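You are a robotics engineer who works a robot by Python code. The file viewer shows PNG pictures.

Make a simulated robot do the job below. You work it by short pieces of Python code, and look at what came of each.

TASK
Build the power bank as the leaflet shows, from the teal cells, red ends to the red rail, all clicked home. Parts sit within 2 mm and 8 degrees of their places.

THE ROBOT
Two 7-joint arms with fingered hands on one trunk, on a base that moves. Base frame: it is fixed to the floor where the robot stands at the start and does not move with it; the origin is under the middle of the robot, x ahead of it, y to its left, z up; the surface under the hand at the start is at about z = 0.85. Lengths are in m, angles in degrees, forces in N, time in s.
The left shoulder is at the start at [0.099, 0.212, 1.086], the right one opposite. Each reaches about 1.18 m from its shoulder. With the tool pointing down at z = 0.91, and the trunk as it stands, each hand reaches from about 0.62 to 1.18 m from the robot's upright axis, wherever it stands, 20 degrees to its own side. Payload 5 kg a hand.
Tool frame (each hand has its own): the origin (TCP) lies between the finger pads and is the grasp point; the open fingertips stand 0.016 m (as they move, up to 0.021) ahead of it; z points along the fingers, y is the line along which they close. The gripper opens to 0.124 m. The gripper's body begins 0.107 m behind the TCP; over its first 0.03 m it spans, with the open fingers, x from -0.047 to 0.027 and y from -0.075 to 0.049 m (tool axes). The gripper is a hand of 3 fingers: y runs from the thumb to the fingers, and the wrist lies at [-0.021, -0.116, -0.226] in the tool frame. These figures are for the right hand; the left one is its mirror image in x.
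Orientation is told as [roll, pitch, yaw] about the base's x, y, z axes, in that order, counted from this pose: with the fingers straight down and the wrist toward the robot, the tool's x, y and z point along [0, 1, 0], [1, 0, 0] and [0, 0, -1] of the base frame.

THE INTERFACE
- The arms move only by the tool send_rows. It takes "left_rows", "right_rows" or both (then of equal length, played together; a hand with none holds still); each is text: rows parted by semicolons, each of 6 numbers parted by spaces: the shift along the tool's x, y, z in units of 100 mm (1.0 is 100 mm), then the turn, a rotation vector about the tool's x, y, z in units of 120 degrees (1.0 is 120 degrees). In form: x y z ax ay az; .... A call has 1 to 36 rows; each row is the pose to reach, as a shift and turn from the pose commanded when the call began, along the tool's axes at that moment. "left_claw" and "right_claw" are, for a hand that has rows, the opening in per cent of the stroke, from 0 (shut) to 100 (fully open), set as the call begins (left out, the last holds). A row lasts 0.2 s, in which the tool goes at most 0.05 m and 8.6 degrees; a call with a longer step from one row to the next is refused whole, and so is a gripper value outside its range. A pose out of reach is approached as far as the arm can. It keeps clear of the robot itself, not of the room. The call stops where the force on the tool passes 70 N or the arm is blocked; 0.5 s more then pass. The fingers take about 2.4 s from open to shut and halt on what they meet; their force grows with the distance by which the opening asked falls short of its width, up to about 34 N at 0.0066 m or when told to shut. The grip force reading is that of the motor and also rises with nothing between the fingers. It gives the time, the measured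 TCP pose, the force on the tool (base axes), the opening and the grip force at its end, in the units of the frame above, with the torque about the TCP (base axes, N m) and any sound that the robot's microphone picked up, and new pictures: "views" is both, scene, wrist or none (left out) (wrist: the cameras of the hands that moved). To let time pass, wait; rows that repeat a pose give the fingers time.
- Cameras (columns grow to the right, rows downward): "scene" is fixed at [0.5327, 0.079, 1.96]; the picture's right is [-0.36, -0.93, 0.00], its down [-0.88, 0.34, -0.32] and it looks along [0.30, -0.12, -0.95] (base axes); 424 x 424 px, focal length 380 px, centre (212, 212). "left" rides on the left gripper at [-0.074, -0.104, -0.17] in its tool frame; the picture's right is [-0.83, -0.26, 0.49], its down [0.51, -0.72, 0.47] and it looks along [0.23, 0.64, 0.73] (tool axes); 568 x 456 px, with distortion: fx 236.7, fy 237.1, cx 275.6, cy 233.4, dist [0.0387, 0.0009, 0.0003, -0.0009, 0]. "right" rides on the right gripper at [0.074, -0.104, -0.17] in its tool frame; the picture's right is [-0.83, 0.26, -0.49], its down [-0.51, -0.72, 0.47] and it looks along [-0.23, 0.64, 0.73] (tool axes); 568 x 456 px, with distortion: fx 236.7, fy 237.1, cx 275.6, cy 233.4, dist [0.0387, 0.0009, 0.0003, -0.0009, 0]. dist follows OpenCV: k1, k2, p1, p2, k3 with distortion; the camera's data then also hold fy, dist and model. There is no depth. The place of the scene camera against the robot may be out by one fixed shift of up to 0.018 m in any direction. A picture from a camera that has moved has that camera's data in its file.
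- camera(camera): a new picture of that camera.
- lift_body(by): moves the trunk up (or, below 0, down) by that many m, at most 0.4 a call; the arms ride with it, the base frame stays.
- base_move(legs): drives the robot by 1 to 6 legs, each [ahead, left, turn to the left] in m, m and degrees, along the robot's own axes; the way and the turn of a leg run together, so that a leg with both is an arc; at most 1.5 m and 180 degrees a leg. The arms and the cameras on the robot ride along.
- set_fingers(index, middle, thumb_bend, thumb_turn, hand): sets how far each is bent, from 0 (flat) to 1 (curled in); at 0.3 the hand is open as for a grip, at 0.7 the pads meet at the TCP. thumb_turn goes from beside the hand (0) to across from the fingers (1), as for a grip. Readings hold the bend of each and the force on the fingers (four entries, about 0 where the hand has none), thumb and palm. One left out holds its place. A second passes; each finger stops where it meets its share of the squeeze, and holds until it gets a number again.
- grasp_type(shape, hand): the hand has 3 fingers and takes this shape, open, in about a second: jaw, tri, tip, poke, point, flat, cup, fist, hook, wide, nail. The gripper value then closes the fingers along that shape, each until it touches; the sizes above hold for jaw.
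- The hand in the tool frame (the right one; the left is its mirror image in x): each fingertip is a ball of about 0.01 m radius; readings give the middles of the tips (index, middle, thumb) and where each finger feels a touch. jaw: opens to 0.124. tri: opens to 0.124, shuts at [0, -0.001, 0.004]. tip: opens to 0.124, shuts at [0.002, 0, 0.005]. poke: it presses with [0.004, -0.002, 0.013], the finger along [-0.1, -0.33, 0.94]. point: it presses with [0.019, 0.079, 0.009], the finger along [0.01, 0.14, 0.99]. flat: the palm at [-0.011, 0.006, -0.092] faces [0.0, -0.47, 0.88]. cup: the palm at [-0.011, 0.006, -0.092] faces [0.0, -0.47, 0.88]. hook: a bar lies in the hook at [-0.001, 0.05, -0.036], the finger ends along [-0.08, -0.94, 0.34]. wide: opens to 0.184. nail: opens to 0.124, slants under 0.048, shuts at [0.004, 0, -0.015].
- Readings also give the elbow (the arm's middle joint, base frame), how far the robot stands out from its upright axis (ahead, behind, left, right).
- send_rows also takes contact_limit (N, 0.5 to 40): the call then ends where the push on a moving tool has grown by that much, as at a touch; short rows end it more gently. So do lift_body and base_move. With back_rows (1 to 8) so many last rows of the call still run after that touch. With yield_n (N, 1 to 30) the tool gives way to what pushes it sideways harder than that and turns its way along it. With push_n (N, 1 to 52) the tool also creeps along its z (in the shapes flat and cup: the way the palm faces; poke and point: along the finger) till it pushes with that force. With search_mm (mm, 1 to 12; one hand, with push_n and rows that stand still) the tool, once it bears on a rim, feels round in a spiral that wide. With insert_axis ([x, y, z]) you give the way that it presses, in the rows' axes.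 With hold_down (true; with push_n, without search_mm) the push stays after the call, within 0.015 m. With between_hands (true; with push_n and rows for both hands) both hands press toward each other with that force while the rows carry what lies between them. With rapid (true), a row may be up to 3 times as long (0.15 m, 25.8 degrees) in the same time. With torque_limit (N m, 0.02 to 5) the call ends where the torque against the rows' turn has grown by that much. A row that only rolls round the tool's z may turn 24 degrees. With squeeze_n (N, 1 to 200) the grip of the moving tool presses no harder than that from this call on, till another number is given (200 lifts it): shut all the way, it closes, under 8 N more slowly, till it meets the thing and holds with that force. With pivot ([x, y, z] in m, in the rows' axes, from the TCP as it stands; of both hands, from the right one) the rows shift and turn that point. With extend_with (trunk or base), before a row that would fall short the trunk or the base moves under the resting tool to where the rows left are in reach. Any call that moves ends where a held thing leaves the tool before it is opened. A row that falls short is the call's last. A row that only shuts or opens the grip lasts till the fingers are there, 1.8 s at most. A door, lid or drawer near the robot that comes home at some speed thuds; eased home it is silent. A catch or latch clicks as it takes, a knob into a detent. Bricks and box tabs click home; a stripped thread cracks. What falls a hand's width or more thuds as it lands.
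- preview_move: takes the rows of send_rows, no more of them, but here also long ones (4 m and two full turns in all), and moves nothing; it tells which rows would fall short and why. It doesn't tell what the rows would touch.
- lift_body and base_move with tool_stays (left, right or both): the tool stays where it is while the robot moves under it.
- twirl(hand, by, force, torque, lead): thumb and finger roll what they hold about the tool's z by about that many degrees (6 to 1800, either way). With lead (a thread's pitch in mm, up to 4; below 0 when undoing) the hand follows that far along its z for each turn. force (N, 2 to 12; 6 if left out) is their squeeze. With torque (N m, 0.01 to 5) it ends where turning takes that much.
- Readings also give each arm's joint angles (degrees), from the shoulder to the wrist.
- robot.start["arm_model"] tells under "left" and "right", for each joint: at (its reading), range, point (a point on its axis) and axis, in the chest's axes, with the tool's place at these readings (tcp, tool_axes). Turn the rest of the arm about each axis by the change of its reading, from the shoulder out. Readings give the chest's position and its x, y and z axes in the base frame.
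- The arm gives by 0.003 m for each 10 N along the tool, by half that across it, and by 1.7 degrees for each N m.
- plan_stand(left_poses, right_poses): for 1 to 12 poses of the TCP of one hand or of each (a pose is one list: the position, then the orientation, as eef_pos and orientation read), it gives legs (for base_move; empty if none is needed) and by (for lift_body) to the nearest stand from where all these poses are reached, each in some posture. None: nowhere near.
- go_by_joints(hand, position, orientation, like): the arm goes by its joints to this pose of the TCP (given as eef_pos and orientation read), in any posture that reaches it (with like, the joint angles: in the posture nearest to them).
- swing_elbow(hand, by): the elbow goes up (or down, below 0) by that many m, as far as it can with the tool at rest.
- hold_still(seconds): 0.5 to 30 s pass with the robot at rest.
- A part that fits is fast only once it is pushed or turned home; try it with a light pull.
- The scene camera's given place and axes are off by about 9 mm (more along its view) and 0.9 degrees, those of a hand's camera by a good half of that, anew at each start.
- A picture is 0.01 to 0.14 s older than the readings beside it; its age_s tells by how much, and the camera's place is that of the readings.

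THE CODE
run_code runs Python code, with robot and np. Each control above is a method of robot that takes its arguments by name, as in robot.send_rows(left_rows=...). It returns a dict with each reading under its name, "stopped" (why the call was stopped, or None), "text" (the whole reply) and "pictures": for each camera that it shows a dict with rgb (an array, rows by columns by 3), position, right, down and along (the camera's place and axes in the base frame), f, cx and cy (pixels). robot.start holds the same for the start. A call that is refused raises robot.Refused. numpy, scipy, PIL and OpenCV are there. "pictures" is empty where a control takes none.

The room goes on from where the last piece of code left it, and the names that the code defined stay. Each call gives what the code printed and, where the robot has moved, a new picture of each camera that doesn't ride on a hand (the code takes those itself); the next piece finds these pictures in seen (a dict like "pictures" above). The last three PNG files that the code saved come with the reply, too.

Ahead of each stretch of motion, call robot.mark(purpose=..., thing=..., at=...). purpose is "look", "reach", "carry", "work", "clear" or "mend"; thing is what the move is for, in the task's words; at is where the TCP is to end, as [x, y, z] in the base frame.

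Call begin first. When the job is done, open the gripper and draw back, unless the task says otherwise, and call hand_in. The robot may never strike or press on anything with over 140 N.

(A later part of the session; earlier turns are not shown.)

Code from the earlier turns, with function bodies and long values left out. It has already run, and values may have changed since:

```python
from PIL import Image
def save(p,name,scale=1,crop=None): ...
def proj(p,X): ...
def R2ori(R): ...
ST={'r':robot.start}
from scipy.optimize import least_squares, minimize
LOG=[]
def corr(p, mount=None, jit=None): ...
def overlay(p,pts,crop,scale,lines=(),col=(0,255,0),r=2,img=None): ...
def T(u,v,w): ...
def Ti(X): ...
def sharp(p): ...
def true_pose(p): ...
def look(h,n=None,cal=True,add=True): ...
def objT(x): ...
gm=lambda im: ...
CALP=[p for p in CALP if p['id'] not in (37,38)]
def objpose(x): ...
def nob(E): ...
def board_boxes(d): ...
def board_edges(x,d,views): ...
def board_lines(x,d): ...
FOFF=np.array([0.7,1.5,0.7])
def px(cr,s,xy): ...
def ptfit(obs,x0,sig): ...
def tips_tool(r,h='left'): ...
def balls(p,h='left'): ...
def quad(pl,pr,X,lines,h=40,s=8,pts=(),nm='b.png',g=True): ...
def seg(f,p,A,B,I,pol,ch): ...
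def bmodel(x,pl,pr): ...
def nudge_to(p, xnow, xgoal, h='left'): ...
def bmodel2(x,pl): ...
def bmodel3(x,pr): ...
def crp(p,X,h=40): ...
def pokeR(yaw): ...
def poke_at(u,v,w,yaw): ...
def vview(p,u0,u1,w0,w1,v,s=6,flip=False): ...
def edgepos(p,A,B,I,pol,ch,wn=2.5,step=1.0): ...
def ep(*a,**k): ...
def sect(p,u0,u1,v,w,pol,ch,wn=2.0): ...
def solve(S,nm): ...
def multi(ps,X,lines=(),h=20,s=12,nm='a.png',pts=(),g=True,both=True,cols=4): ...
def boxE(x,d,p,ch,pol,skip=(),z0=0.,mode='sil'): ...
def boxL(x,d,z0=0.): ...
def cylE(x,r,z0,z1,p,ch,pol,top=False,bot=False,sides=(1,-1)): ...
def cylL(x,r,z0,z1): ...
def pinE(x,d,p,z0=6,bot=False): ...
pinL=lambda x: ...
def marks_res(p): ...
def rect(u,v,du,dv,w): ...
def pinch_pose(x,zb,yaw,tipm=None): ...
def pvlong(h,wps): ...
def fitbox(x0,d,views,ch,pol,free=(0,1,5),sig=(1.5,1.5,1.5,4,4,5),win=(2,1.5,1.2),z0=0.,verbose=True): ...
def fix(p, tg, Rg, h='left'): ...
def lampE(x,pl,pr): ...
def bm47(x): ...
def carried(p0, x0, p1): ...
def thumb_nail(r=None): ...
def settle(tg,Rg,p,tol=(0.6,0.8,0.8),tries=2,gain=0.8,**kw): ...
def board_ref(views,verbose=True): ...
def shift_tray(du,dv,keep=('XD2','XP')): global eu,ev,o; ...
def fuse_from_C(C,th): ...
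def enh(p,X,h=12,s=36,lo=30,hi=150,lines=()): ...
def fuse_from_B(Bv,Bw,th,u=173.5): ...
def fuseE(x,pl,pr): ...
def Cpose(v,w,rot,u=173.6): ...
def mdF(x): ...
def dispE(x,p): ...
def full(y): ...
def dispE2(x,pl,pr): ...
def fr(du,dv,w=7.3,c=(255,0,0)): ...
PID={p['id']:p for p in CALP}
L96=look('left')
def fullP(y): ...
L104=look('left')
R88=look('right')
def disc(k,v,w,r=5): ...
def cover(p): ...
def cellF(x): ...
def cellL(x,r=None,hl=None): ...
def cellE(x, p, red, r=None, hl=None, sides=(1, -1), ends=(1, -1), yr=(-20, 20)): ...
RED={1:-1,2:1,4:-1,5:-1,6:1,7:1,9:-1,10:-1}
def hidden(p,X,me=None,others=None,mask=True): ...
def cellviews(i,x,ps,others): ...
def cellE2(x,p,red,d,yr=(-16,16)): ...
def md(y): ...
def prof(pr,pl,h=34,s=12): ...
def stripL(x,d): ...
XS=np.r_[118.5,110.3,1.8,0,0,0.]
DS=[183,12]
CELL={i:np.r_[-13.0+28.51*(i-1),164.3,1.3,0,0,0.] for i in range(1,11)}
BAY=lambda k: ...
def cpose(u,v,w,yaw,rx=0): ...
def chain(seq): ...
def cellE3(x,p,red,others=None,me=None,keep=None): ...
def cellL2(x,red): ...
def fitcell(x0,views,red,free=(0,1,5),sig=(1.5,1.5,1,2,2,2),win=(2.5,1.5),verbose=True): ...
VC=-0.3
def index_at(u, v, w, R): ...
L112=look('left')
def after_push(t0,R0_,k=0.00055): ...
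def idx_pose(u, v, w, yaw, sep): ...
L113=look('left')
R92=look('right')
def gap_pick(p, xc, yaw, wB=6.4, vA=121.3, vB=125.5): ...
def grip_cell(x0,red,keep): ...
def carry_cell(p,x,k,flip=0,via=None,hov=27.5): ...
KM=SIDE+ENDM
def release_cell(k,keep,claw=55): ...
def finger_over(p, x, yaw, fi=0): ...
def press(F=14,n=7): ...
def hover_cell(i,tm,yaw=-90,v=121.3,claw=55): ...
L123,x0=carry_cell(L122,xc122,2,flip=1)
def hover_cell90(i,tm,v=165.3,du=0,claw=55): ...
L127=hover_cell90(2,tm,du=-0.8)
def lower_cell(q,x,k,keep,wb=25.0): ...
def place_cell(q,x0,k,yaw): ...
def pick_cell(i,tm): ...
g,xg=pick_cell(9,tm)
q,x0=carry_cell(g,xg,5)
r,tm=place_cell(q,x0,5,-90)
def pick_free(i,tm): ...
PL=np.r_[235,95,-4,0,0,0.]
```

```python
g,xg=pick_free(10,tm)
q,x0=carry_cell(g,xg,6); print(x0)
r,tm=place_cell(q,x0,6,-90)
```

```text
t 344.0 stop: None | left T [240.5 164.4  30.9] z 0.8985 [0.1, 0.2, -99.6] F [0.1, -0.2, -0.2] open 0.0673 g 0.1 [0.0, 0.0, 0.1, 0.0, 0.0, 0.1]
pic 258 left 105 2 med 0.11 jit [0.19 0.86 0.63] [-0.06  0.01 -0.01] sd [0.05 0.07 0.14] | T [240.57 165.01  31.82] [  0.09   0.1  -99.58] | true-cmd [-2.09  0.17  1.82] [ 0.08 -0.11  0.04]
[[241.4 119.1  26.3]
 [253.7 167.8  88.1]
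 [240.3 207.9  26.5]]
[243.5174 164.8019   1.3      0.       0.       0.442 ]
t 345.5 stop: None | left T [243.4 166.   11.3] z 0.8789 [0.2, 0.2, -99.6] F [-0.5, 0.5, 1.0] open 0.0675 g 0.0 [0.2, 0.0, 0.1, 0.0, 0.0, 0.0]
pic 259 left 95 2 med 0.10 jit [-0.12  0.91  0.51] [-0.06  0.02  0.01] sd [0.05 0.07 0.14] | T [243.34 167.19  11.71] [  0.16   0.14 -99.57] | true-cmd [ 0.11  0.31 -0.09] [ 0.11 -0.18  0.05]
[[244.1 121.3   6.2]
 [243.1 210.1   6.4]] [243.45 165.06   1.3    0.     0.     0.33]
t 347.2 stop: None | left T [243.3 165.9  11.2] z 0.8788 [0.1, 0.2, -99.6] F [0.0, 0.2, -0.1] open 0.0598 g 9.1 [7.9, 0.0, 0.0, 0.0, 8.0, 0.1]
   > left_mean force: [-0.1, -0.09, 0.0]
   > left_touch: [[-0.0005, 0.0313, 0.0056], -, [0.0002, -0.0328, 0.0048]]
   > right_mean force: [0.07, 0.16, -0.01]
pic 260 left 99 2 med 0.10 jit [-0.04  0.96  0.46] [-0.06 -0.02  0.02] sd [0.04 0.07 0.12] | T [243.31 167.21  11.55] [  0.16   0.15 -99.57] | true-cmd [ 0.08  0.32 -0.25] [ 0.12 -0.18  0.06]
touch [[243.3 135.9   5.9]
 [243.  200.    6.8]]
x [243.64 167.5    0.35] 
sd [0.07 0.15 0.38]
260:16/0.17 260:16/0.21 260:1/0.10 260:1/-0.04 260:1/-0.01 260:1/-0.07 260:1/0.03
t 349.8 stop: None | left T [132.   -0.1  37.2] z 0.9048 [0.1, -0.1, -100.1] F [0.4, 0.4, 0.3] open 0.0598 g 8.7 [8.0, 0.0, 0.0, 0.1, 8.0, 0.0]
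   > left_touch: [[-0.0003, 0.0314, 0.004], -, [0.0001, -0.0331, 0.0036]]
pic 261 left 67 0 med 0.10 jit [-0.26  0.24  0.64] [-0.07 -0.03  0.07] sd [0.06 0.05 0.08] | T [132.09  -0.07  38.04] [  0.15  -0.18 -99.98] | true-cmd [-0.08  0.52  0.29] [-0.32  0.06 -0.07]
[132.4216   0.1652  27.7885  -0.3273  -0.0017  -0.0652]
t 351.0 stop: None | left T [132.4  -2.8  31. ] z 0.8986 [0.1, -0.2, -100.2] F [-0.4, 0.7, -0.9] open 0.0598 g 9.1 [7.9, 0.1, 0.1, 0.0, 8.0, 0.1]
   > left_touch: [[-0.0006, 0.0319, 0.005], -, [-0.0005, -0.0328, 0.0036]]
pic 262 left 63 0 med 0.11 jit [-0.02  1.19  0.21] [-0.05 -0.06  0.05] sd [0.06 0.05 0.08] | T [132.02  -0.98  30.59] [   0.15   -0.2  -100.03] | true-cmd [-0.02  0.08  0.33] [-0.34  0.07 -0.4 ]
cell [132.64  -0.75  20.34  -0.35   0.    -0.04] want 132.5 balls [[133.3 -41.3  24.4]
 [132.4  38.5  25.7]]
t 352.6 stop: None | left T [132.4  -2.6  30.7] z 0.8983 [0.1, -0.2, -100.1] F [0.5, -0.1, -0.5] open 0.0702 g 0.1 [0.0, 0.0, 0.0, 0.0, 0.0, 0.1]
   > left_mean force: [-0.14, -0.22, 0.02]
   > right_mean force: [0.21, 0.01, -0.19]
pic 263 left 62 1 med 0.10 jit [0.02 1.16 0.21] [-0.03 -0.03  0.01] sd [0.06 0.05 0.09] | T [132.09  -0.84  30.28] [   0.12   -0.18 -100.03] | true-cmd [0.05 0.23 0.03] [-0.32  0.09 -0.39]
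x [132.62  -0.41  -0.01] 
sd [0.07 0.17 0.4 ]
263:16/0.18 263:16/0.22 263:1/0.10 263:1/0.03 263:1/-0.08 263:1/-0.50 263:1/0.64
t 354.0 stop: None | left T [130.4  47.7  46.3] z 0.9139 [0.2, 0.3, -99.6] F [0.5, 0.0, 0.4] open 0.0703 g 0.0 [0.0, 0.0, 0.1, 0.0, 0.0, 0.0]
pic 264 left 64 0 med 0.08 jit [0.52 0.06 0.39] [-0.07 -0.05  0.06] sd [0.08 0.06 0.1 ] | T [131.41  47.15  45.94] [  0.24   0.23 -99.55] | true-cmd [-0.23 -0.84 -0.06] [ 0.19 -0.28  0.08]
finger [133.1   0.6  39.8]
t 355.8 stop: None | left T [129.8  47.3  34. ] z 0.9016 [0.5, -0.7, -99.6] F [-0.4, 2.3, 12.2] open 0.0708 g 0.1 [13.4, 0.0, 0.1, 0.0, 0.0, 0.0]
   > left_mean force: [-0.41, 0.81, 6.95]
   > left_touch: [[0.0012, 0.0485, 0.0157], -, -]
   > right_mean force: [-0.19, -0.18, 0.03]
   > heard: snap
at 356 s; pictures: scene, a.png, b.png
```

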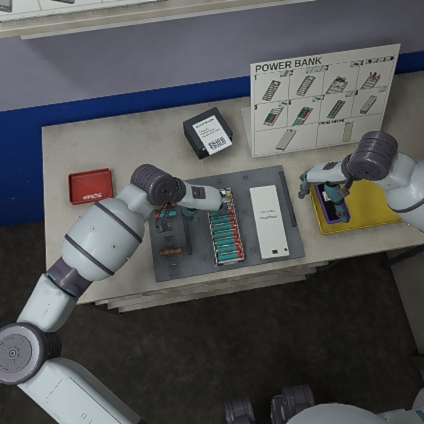

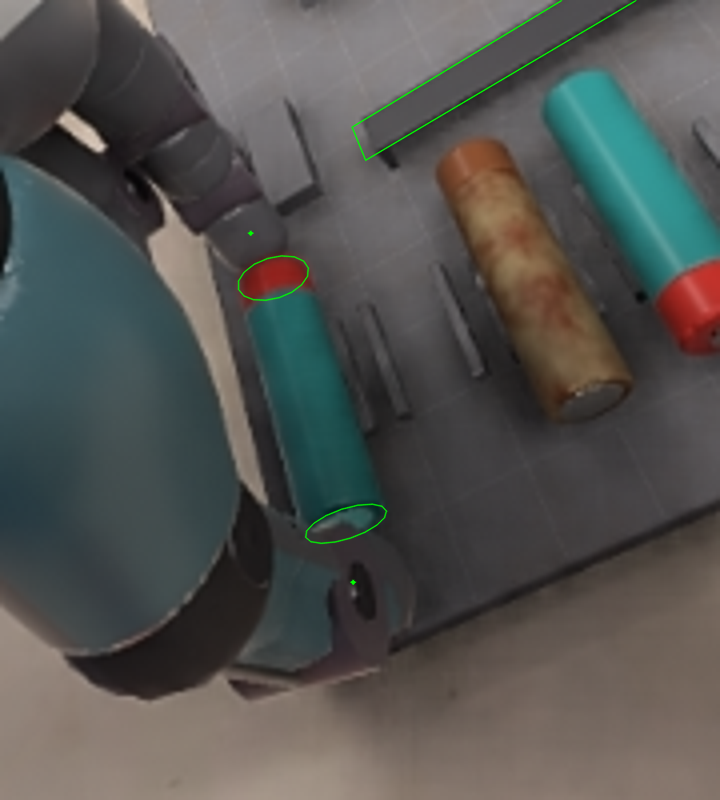

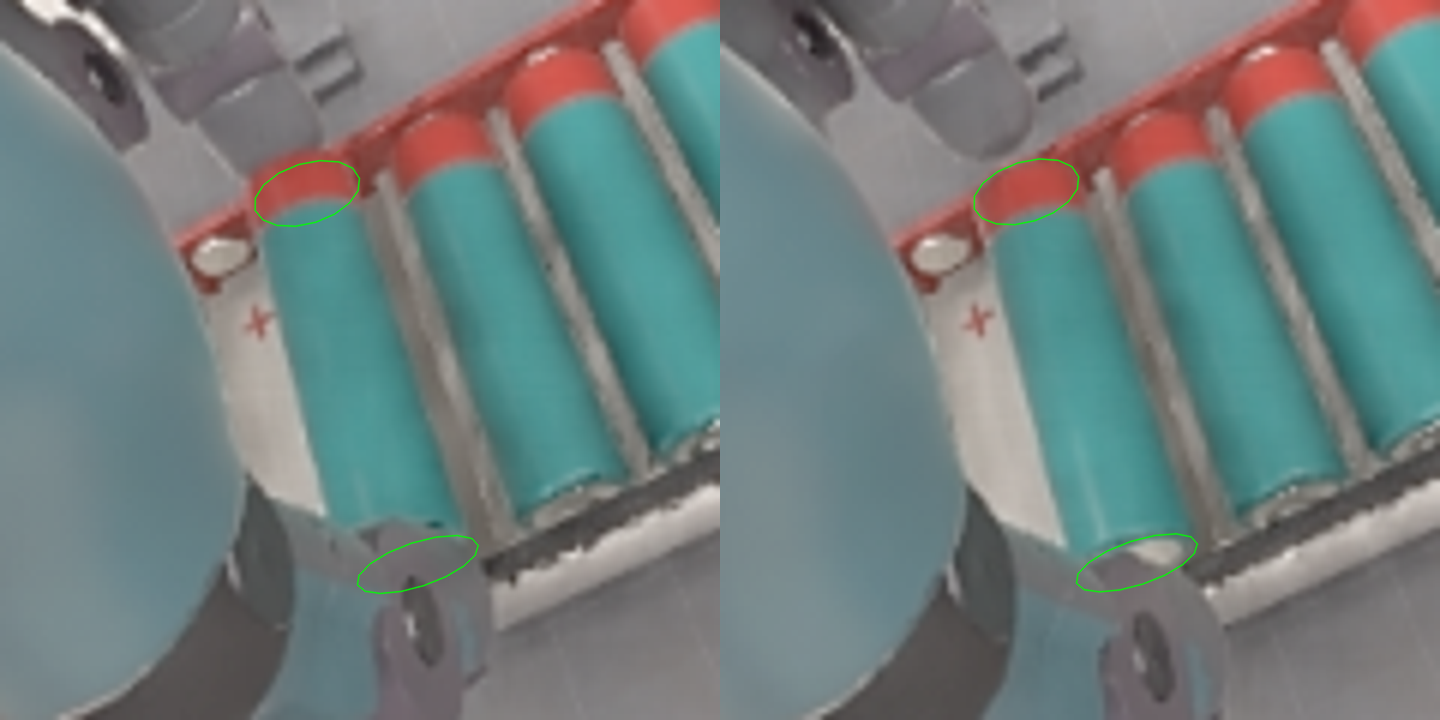

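```python
g,xg=pick_cell(7,tm)
q,x0=carry_cell(g,xg,7,flip=1); print(x0,ST['r']['left_joint angles'])
L131=q
Image.fromarray(overlay(corr(q),list(balls(q)[[0,2]]),(0,0,568,456),2,cellL2(x0,-1),img=sharp(q))).save('b.png')
```

```text
t 357.8 stop: None | left T [156.6 165.5  29.6] z 0.8972 [0.2, 0.2, -99.4] F [-0.1, -0.2, -0.7] open 0.0659 g 0.0 [0.0, 0.0, 0.0, 0.0, 0.0, 0.0]
pic 265 left 71 1 med 0.07 jit [-0.57  1.21  0.94] [-0.02 -0.01 -0.01] sd [0.06 0.07 0.13] | T [155.58 165.77  30.28] [  0.19   0.25 -99.5 ] | true-cmd [-1.55 -0.87  0.28] [ 0.21 -0.23  0.12]
[[157.3 121.3  25.2]
 [169.5 168.   85.7]
 [155.7 209.6  25.7]]
[158.1641 164.3544   1.3      0.       0.       0.1816]
t 359.3 stop: None | left T [157.1 168.8   9.1] z 0.8767 [0.0, -0.3, -99.7] F [0.3, -0.6, -0.5] open 0.0658 g 0.1 [0.3, 0.0, 0.0, 0.0, 0.1, 0.0]
pic 266 left 76 0 med 0.07 jit [0.1  0.3  1.08] [ 0.02 -0.    0.11] sd [0.05 0.07 0.11] | T [157.21 169.51  10.25] [  0.06  -0.21 -99.52] | true-cmd [-0.03 -0.5  -1.  ] [-0.22 -0.03  0.11]
[[158.3 124.3   4.9]
 [157.3 213.3   5.3]] [158.21 167.47   1.3    0.     0.     0.39]
t 360.8 stop: None | left T [157.1 168.8   9.2] z 0.8768 [0.1, -0.2, -99.6] F [-0.3, -0.3, 0.4] open 0.0597 g 9.3 [8.4, 0.0, 0.0, 0.0, 8.2, 0.1]
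   > left_mean force: [0.1, -0.1, -0.2]
   > left_touch: [[0.0001, 0.0329, 0.0044], -, [0.0, -0.0316, 0.0034]]
   > right_mean force: [-0.16, -0.22, 0.01]
pic 267 left 75 0 med 0.07 jit [0.09 0.3  1.1 ] [0.01 0.02 0.06] sd [0.05 0.07 0.11] | T [157.25 169.47  10.39] [  0.1   -0.16 -99.51] | true-cmd [ 0.   -0.54 -0.85] [-0.18 -0.07  0.11]
touch [[157.9 136.6   6.1]
 [156.7 201.1   6.9]]
x [158.32 169.06   0.27] 
sd [0.07 0.16 0.39]
267:16/0.23 267:16/0.30 267:1/-0.21 267:1/0.18 267:1/0.10 267:1/-0.06 267:1/-0.05
t 366.7 stop: None | left T [155.7  -0.2  37.4] z 0.905 [0.6, 0.0, 80.0] F [-0.6, -0.1, -0.5] open 0.0593 g 9.1 [8.2, 0.0, 0.1, 0.0, 8.2, 0.1]
   > left_touch: [[-0.0005, 0.0335, 0.0052], -, [-0.0001, -0.0318, 0.0045]]
pic 268 left 83 0 med 0.09 jit [ 0.93 -1.09 -0.05] [ 0.04 -0.04  0.02] sd [0.05 0.04 0.08] | T [156.51  -1.18  37.09] [ 0.59 -0.14 80.  ] | true-cmd [ 0.73 -0.46  0.5 ] [ 0.06  0.49 -0.22]
[155.3524  -0.762   28.0093  -0.0282   0.4958  -0.2155] [148.1, 17.0, -115.7, 89.6, 97.0, -106.5, 154.5]
at 367 s; pictures: scene, a.png, b.png
```

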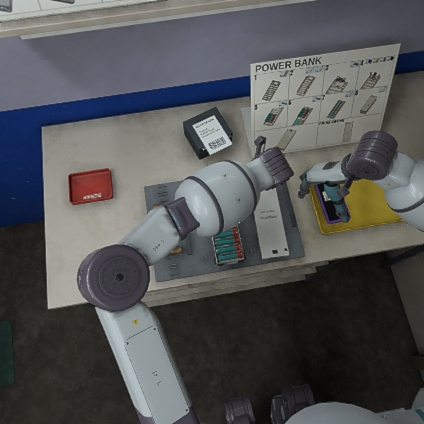

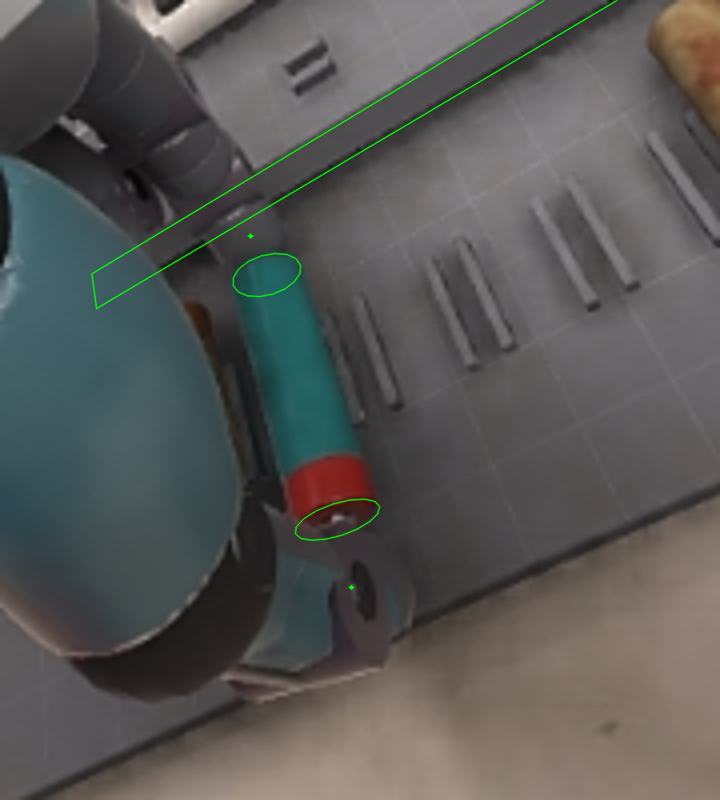

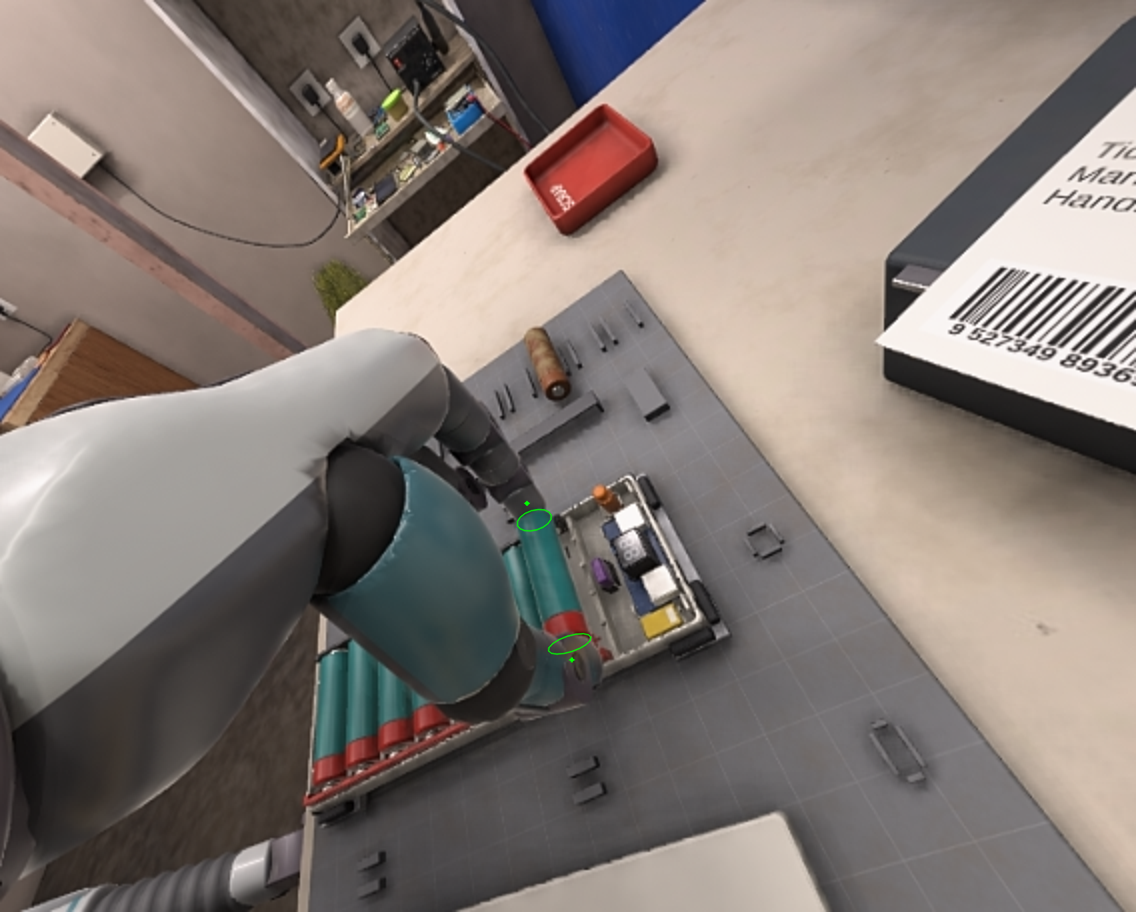

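```python
r,tm=place_cell(q,x0,7,90)
```

```text
t 367.8 stop: None | left T [155.1  -0.9  28.7] z 0.8963 [0.6, 0.0, 79.9] F [1.5, -0.2, 1.3] open 0.0593 g 9.5 [8.3, 0.1, 0.0, 0.0, 8.9, 0.1]
   > left_touch: [[0.0005, 0.0335, 0.0054], -, [-0.0001, -0.033, 0.005]]
pic 269 left 83 0 med 0.10 jit [ 0.64 -0.82  0.2 ] [ 0.03 -0.05  0.09] sd [0.05 0.04 0.08] | T [155.77  -1.14  29.46] [ 0.57 -0.1  79.95] | true-cmd [ 0.21 -0.81 -0.38] [ 0.02  0.48 -0.08]
cell [154.14  -0.66  20.37  -0.07   0.48   0.43] want 154.7 balls [[155.   40.7  23.8]
 [155.2 -39.5  24.4]]
t 369.5 stop: None | left T [155.1  -0.8  28.7] z 0.8963 [0.6, 0.0, 79.9] F [0.5, -0.6, -1.4] open 0.072 g 0.1 [0.0, 0.1, 0.0, 0.0, 0.0, 0.0]
   > left_mean force: [0.0, -0.04, 0.18]
   > right_mean force: [0.0, 0.16, -0.15]
pic 270 left 81 0 med 0.09 jit [ 0.71 -0.87  0.19] [ 0.05 -0.04  0.08] sd [0.05 0.04 0.08] | T [155.85  -1.1   29.46] [ 0.59 -0.12 79.94] | true-cmd [ 0.29 -0.77 -0.38] [ 0.05  0.49 -0.09]
x [154.59  -0.28   0.05] 
sd [0.09 0.16 0.47]
270:16/-0.02 270:1/-0.20 270:1/0.01 270:1/-0.09 270:1/0.04 270:1/0.30
t 370.9 stop: None | left T [153.9  49.4  44.9] z 0.9125 [0.0, 0.0, 80.4] F [-0.1, 0.6, 0.6] open 0.072 g 0.0 [0.1, 0.0, 0.0, 0.0, 0.1, 0.1]
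pic 271 left 56 0 med 0.06 jit [ 0.55 -0.19 -0.71] [-0.02 -0.03 -0.02] sd [0.07 0.07 0.12] | T [153.59  49.11  44.57] [-0.02  0.04 80.38] | true-cmd [-0.32  0.31 -1.43] [-0.04 -0.01  0.  ]
finger [153.7   4.3  39.5]
t 372.8 stop: None | left T [152.7  49.9  33.3] z 0.9009 [-0.5, 0.9, 80.6] F [1.7, 0.4, 12.2] open 0.0709 g 0.1 [0.0, 0.1, 0.0, 0.1, 12.4, 0.0]
   > left_mean force: [0.75, -0.04, 6.93]
   > left_touch: [-, -, [-0.0006, -0.052, 0.0145]]
   > right_mean force: [-0.13, 0.08, 0.15]
   > heard: snap
at 373 s; pictures: scene, b.png
```

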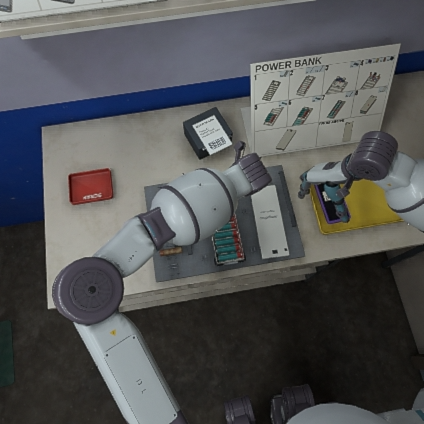

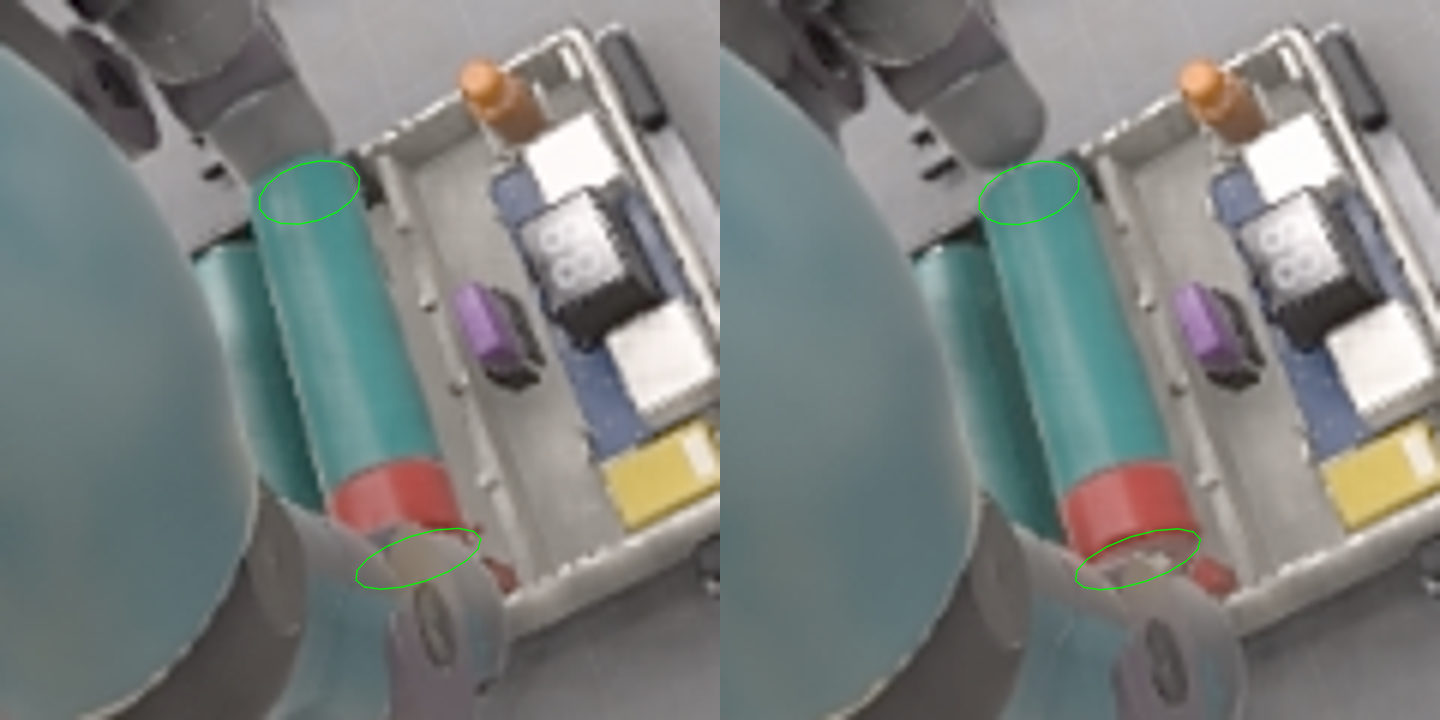

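```python
TM_last=tm
R95=look('right'); L132=look('left')
save(R95,'a.png',2)
for p in CALP:
    if p['id']<24: print(p['id'],p['hand'],np.round(Ti(true_pose(p)[0])),np.round(R2ori(true_pose(p)[1])),p.get('tips'))
for r_ in LOG[:14]: print(r_.get('time_s'),r_.get('left_shape'),r_.get('left_opening'),np.round(Ti(r_['left_eef_pos']),1) if 'left_eef_pos' in r_ else None,r_.get('left_touch'),r_.get('left_finger forces'))
```

```text
pic 272 right 92 0 med 0.13 jit [-0.27  0.04 -0.97] [0.02 0.07 0.05] sd [0.14 0.09 0.23] | T [  80.05 -276.97   89.86] [ 6.63 24.71 22.3 ] | true-cmd [-0.66 -0.3   0.48] [ 0.03 -0.03  0.05]
pic 273 left 53 0 med 0.06 jit [ 1.36 -0.88 -0.21] [-0.02  0.01 -0.02] sd [0.05 0.06 0.11] | T [153.58  49.27  32.99] [-0.46  0.9  80.62] | true-cmd [-0.33  0.47  6.4 ] [-0.96 -0.3   0.25]
0 left [-64. 449. 233.] [-0.  0.  0.] None
4 left [137. 332. 232.] [  0.  -0. -10.] None
6 left [120. 117.  94.] [ -0.   0. -45.] None
1 right [  35. -207.  240.] [0. 0. 0.] None
7 right [  90. -283.   96.] [-2. 25. 24.] None
8 left [73. 71. 17.] [  -0.    0. -100.] None
9 right [  81. -277.   90.] [ 7. 25. 22.] None
10 left [76. 70.  4.] [   0.   -0. -101.] [[-0.0062, 0.0165, -0.0146], [0.0128, -0.0042, -0.0564], [-0.0028, -0.0173, -0.0159]]
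12 left [78. 71. 36.] [   0.   -0. -101.] [[-0.0084, 0.0138, 0.0047], [0.016, 0.0136, 0.0057], [0.0, -0.0154, 0.0039]]
14 left [78. 71. 35.] [   0.   -0. -101.] [[-0.0084, 0.0138, 0.0047], [0.016, 0.0136, 0.0057], [0.0, -0.0154, 0.0039]]
15 left [71. 71. 31.] [-0.  0. 80.] [[-0.0084, 0.0138, 0.0047], [0.016, 0.0136, 0.0057], [0.0, -0.0154, 0.0039]]
16 right [  81. -277.   88.] [ 7. 25. 22.] [[0.0091, 0.0708, 0.0035], [-0.0163, 0.072, 0.0048], [0.0004, -0.0727, 0.0011]]
17 left [72. 74. 10.] [-0.  0. 79.] [[-0.0084, 0.0138, 0.0047], [0.016, 0.0136, 0.0057], [0.0, -0.0154, 0.0039]]
18 right [  81. -277.   90.] [ 7. 25. 22.] [[0.0091, 0.0708, 0.0035], [-0.0163, 0.072, 0.0048], [0.0004, -0.0727, 0.0011]]
19 left [72. 73.  9.] [-0.  0. 80.] [[-0.009, 0.0089, 0.0053], [0.0145, 0.01, 0.0053], [-0.0006, -0.0111, 0.0035]]
20 right [  81. -277.   90.] [ 7. 25. 22.] [[0.0091, 0.0708, 0.0035], [-0.0163, 0.072, 0.0048], [0.0004, -0.0727, 0.0011]]
21 left [78. 37. 33.] [ 0. -0. 80.] [[-0.009, 0.0089, 0.0053], [0.0156, 0.0094, 0.0051], [-0.0006, -0.0111, 0.0035]]
22 right [  81. -277.   90.] [ 7. 25. 22.] [[0.0091, 0.0708, 0.0035], [-0.0163, 0.072, 0.0048], [0.0004, -0.0727, 0.0011]]
23 left [76. 35. 31.] [ 0. -0. 80.] [[-0.009, 0.0089, 0.0053], [0.0156, 0.0094, 0.0051], [-0.0014, -0.0103, 0.0027]]
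2.5 jaw 0.1235 [-63.8 448.6 232.9] None [0.1, 0.0, 0.0, 0.0, 0.0, 0.0]
5.6 jaw 0.1235 [138.  333.4 232. ] None [0.1, 0.1, 0.0, 0.1, 0.1, 0.0]
6.5 nail 0.1191 [138.4 333.4 231.7] None [0.1, 0.0, 0.1, 0.0, 0.1, 0.0]
9.4 nail 0.0151 [120.1 118.7  94.7] None [0.1, 0.0, 0.0, 0.0, 0.0, 0.1]
12.0 nail 0.0125 [73.3 71.7 18.2] None [0.0, 0.0, 0.0, 0.1, 0.0, 0.0]
13.7 nail 0.0126 [74.9 70.1  3.2] [[-0.0054, 0.0313, -0.0084], None, None] [0.8, 0.1, 0.1, 0.0, 0.1, 0.0]
14.9 nail 0.0131 [77.5 71.2 39.3] None [0.0, 0.1, 0.0, 0.0, 0.1, 0.1]
15.8 jaw 0.1138 [77.5 71.2 39. ] None [0.1, 0.0, 0.1, 0.0, 0.0, 0.0]
20.0 jaw 0.0084 [77.7 70.8 36.9] None [0.0, 0.1, 0.0, 0.0, 0.0, 0.0]
23.7 jaw 0.0084 [78.  70.8 36.6] None [0.2, 0.0, 0.1, 0.0, 0.0, 0.0]
28.9 jaw 0.0084 [71.6 70.5 31.9] None [0.0, 0.0, 0.0, 0.0, 0.0, 0.0]
30.7 jaw 0.0084 [72.9 74.3 10.7] None [0.0, 0.0, 0.0, 0.0, 0.1, 0.0]
31.2 jaw 0.0084 [72.5 73.   9.6] None [0.0, 0.0, 0.0, 0.0, 0.1, 0.1]
32.4 jaw 0.0 [72.3 72.9  9.7] [[-0.0095, 0.0022, 0.004], [0.015, 0.0022, 0.004], [-0.0003, -0.0037, 0.0041]] [6.8, 3.8, 0.0, 0.1, 11.2, 0.1]
at 373 s; pictures: a.png
```

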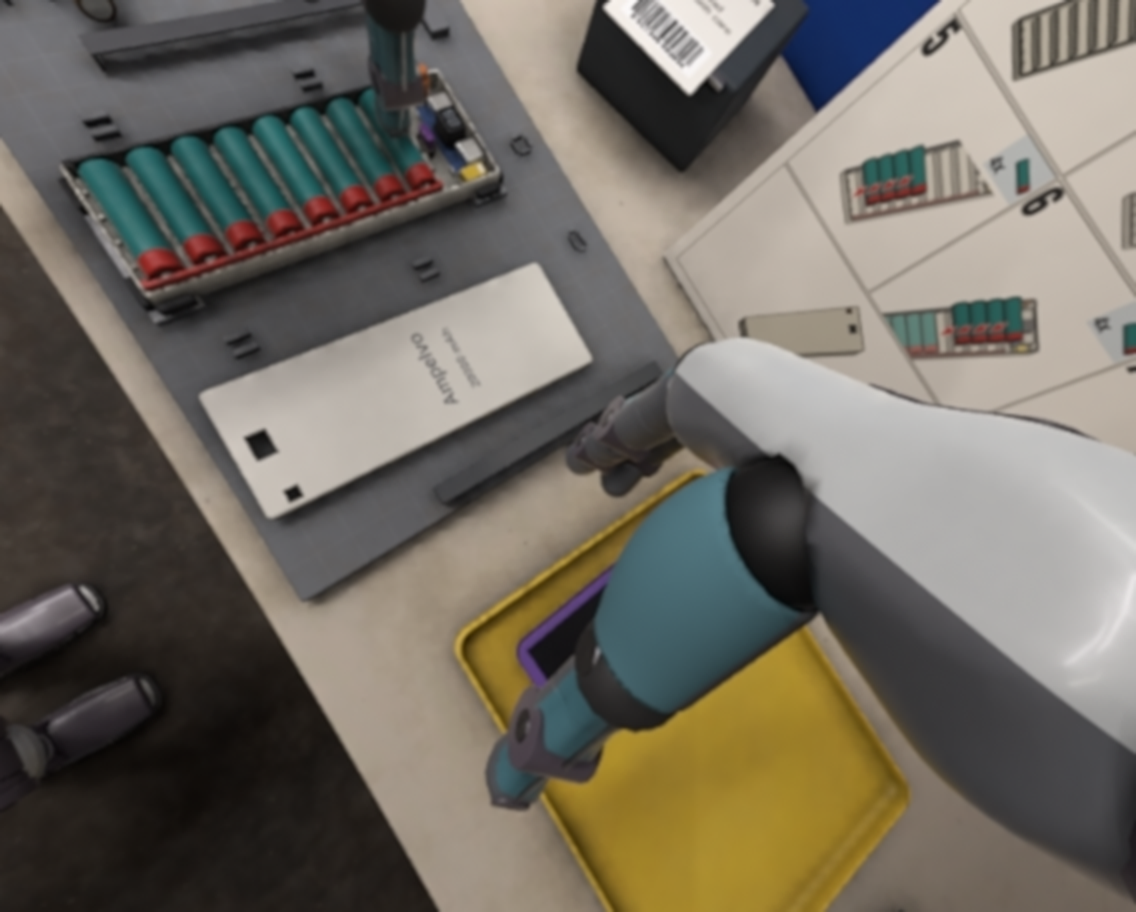

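```python
ALL={p['id']:p for p in CALP}
def tool_pts(p,P_): t,R=true_pose(p); return t+np.array(P_)/1000@R.T
p8=ALL[8]; p10=ALL[10]; p9=ALL[9]
tp=np.array([[-6.2,16.5,-14.6],[-2.8,-17.3,-15.9]])+FOFF
gl=lambda p:[(tool_pts(p,[[-4,y,-30],[-4,y,5]]),(255,0,0)) for y in (-20,-10,0,10,20)]+[(tool_pts(p,[[-4,-25,z],[-4,25,z]]),(0,128,255)) for z in (-20,-10,0)]
X8=tool_pts(p8,[-4,0,-10])
a=np.hstack([overlay(corr(p8),list(tool_pts(p8,tp)),crp(p8,X8,44),9,gl(p8),img=gm(sharp(p8))),overlay(corr(p9),list(tool_pts(p8,tp)),crp(p9,X8,44),9,gl(p8),img=gm(sharp(p9)))])
b=np.hstack([overlay(corr(p8),[],crp(p8,X8,44),9,[],img=gm(sharp(p8))),overlay(corr(p9),[],crp(p9,X8,44),9,[],img=gm(sharp(p9)))])
Image.fromarray(np.vstack([a,b])).save('a.png')
print(ALL.keys())
def end_views(ps,X,h=16,s=14,lines=()):
    return np.hstack([overlay(corr(p),[],crp(p,X,h),s,lines,img=gm(sharp(p))) for p in ps])
Image.fromarray(np.vstack([end_views([ALL[17],ALL[102],L123,L131],T(206,110,-3)),end_views([R92,L113,L127,L104],T(28,110,-3))])).save('b.png')
```

```text
dict_keys([0, 4, 6, 1, 7, 8, 9, 10, 12, 14, 15, 16, 17, 18, 19, 20, 21, 22, 23, 24, 25, 26, 27, 28, 29, 30, 31, 32, 33, 34, 40, 41, 42, 43, 44, 45, 46, 47, 48, 49, 50, 51, 52, 53, 54, 55, 56, 57, 58, 59, 62, 63, 64, 65, 67, 68, 69, 70, 71, 72, 73, 74, 75, 76, 77, 79, 80, 81, 82, 83, 84, 85, 86, 87, 88, 89, 90, 91, 92, 93, 94, 95, 96, 97, 98, 99, 100, 101, 102, 103, 104, 105, 106, 107, 108, 109, 110, 111, 112, 113, 114, 115, 116, 117, 118, 119, 120, 121, 122, 123, 124, 125, 126, 127, 128, 129, 130, 131, 132, 133, 134, 135, 136, 137, 138, 139, 140, 141, 142, 143, 144, 145, 146, 147, 149, 150, 151, 152, 153, 154, 155, 157, 158, 159, 160, 161, 162, 163, 164, 165, 167, 168, 169, 170, 171, 172, 173, 174, 175, 176, 177, 178, 179, 180, 181, 182, 183,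 184, 185, 186, 187, 188, 189, 190, 191, 192, 193, 194, 195, 196, 197, 198, 199, 200, 201, 202, 203, 204, 205, 206, 207, 208, 209, 210, 211, 212, 213, 214, 215, 216, 217, 218, 219, 220, 221, 222, 223, 224, 225, 226, 227, 228, 229, 230, 231, 232, 233, 234, 235, 236, 237, 238, 239, 240, 241, 242, 243, 244, 245, 246, 247, 248, 249, 250, 251, 252, 253, 254, 255, 256, 257, 258, 259, 260, 261, 262, 263, 264, 265, 266, 267, 268, 269, 270, 271, 272, 273])
at 373 s; pictures: a.png, b.png
```

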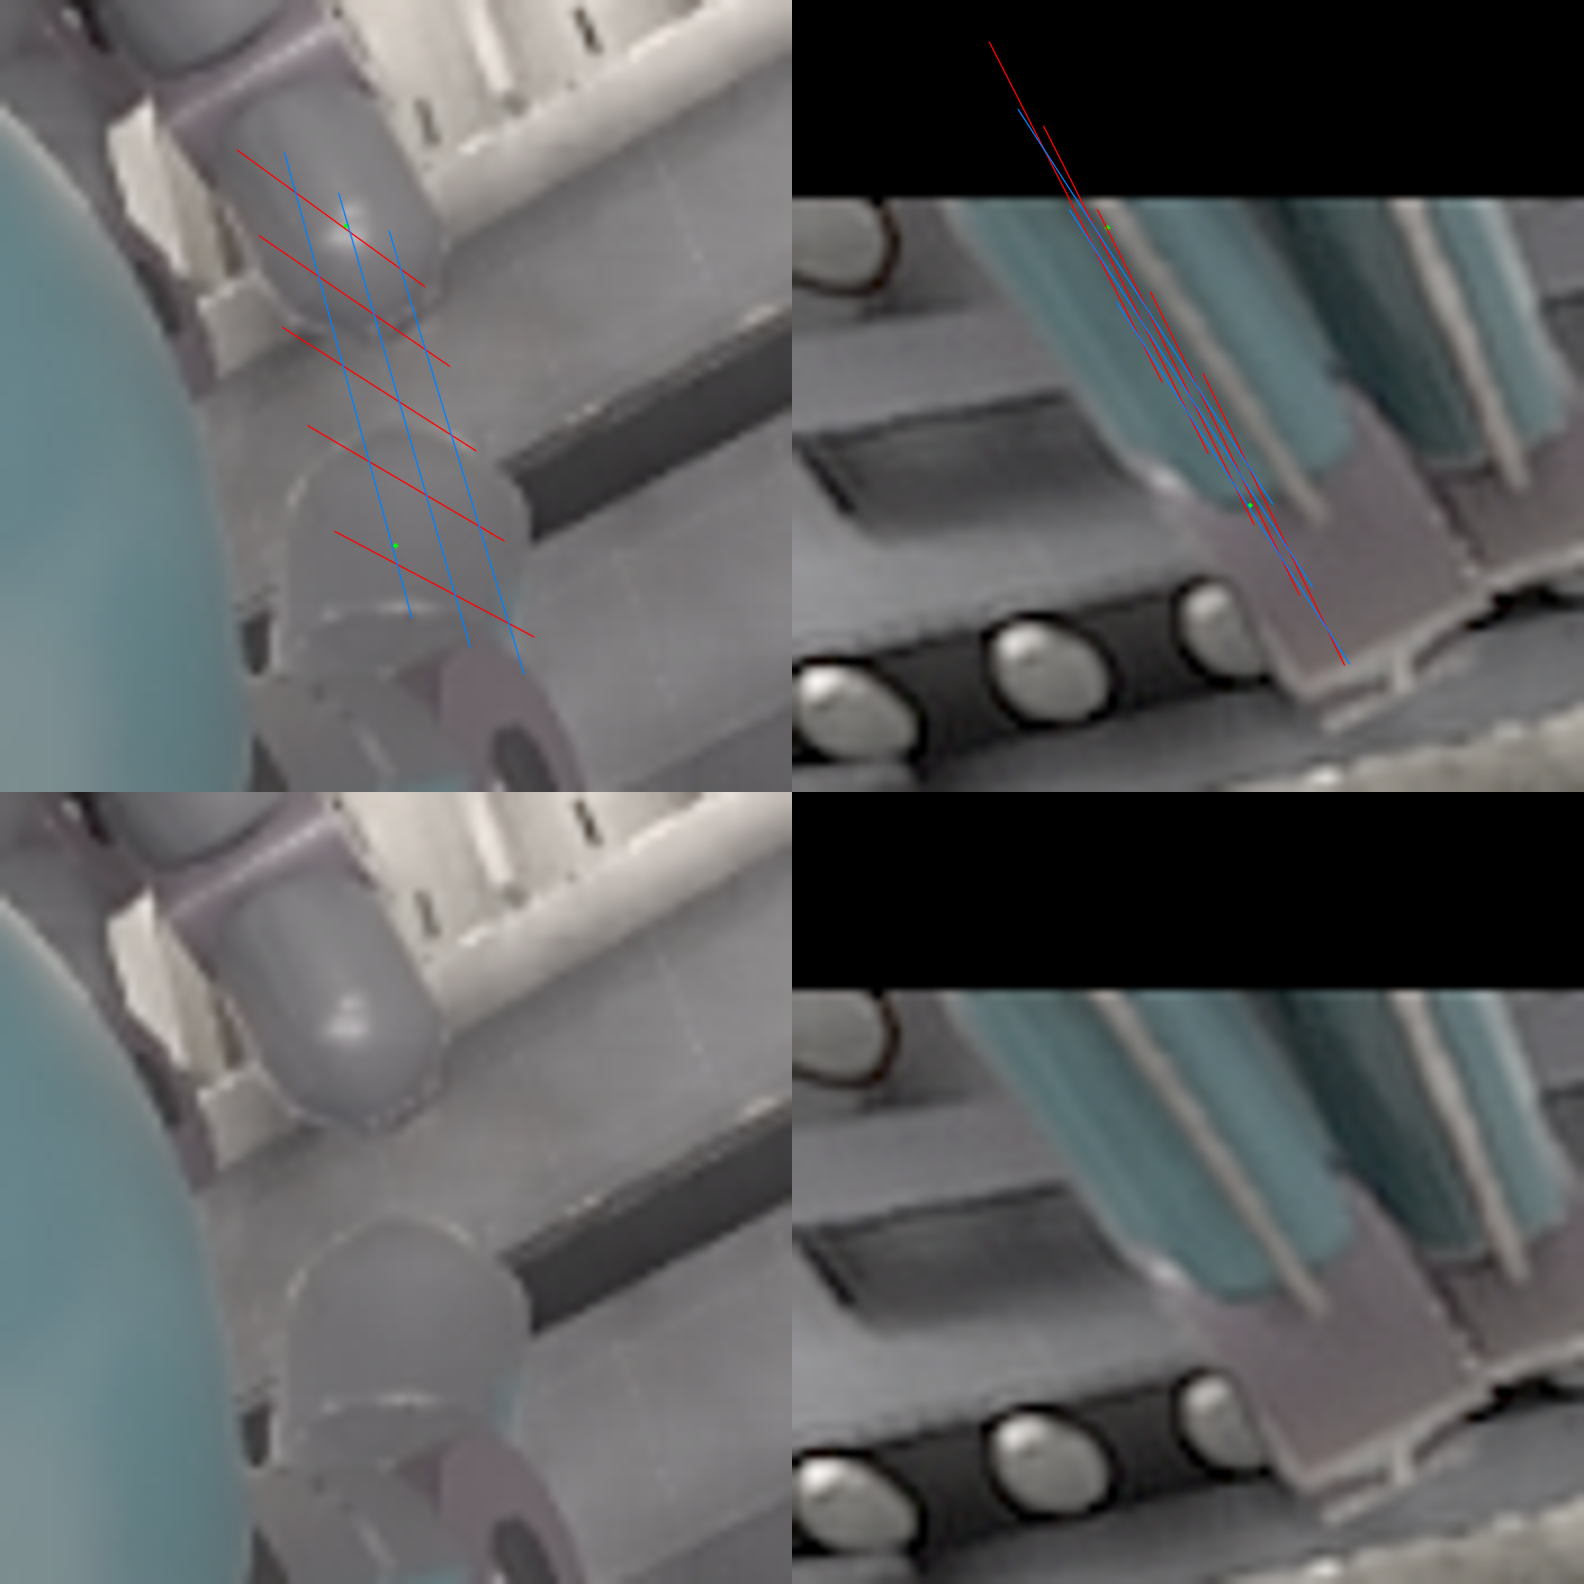

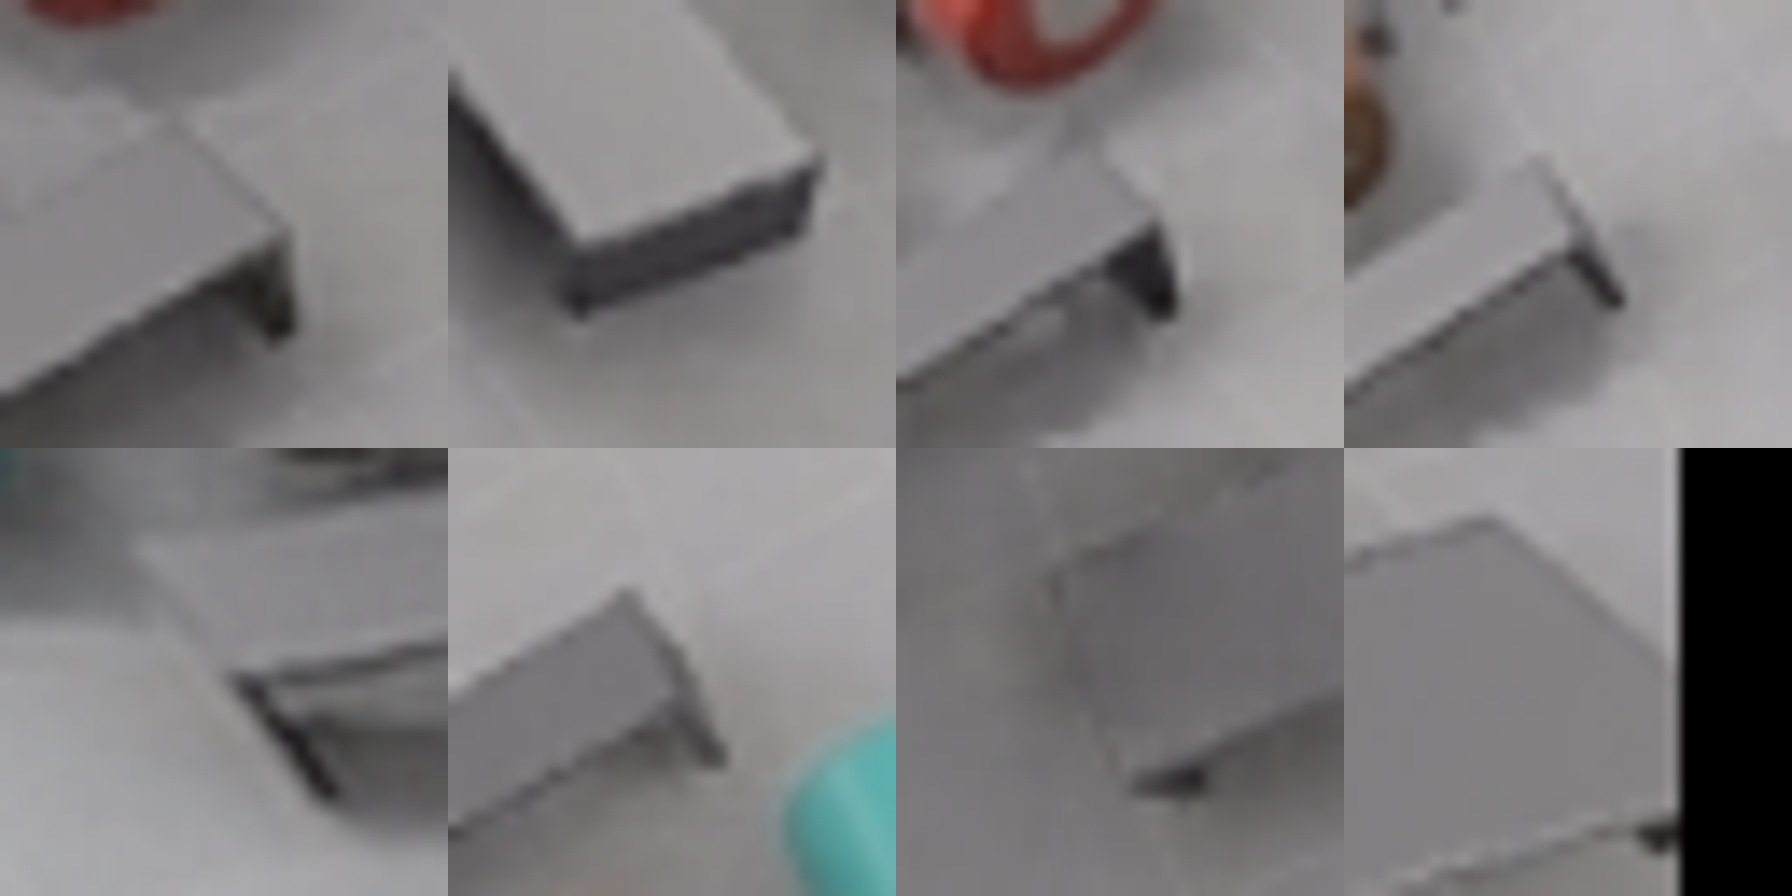

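```python
XF_,XN_=T(206,110,-3),T(28,110,-3)
OB=[(ALL[17],XF_,[((1,-1,1),(290,232)),((1,1,1),(178,122)),((1,-1,0),(297,332))]),
    (ALL[102],XF_,[((1,-1,1),(132,245)),((1,1,1),(374,157)),((1,-1,0),(130,318)),((1,1,0),(360,232))]),
    (L123,XF_,[((1,-1,1),(264,215)),((1,1,1),(189,148)),((1,-1,0),(282,315))]),
    (L131,XF_,[((1,-1,1),(246,235)),((1,1,1),(196,160)),((1,-1,0),(281,300))]),
    (R92,XN_,[((-1,-1,1),(228,232)),((-1,1,1),(135,102)),((-1,-1,0),(325,360))]),
    (L113,XN_,[((-1,-1,1),(182,142)),((-1,1,1),(242,237)),((-1,1,0),(279,317))]),
    (L127,XN_,[((-1,1,1),(154,132)),((-1,-1,1),(226,332))]),(L104,XN_,[((-1,-1,1),(146,67))])]
def fun(y):
    f=objT(np.r_[y[0],y[1],-8,0,0,y[2]]); r=[]
    for p,X,obs in OB:
        cr=crp(p,X,16)
        for c,xy in obs: r+=list(proj(corr(p),f(np.array(c)*[y[3]/2,y[4]/2,y[5]]))-px(cr,14,xy))
    return np.array(r)
o_=least_squares(fun,[117,110,0,180,12,10],loss='soft_l1',f_scale=0.4); print(o_.x,np.round(o_.fun,1))
# posts
def postL(): 
    return [rect(u,VC+v,2.5,2.0,12) for u in (-11.8,165.8) for v in (-22.5,-7.5,7.5,22.5)]
Image.fromarray(np.vstack([np.hstack([overlay(corr(p),[],crp(p,X,40),7,L_,img=gm(sharp(p))) for p,X in ((L96,T(166,0,10)),(L131,T(166,0,10)),(ALL[17],T(166,0,10)))]) for L_ in (postL(),[])])).save('a.png')
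Image.fromarray(np.vstack([np.hstack([overlay(corr(p),[],crp(p,X,40),7,L_,img=gm(sharp(p))) for p,X in ((L104,T(-12,0,10)),(L112,T(-12,0,10)),(R88,T(-12,0,10)))]) for L_ in (postL(),[])])).save('b.png')
```

```text
[116.982  110.0738   0.0944 179.495   11.5358   9.9505] [-0.6 -0.1 -0.3  0.1  0.2 -0.3  0.2  0.1 -0.1  0.1 -0.2 -0.  -0.4  0.2  0.2  0.4 -0.  -0.   0.2 -0.3 -0.9 -0.1 -0.3 -0.6  0.  -0.3 -0.3  0.1  0.2 -0.  -1.
 -0.1  0.1  0.2 -0.7  1.1  0.3 -0.4 -0.3 -0.4 -0.1  0.6 -0.4  0.1]
at 373 s; pictures: a.png, b.png
```

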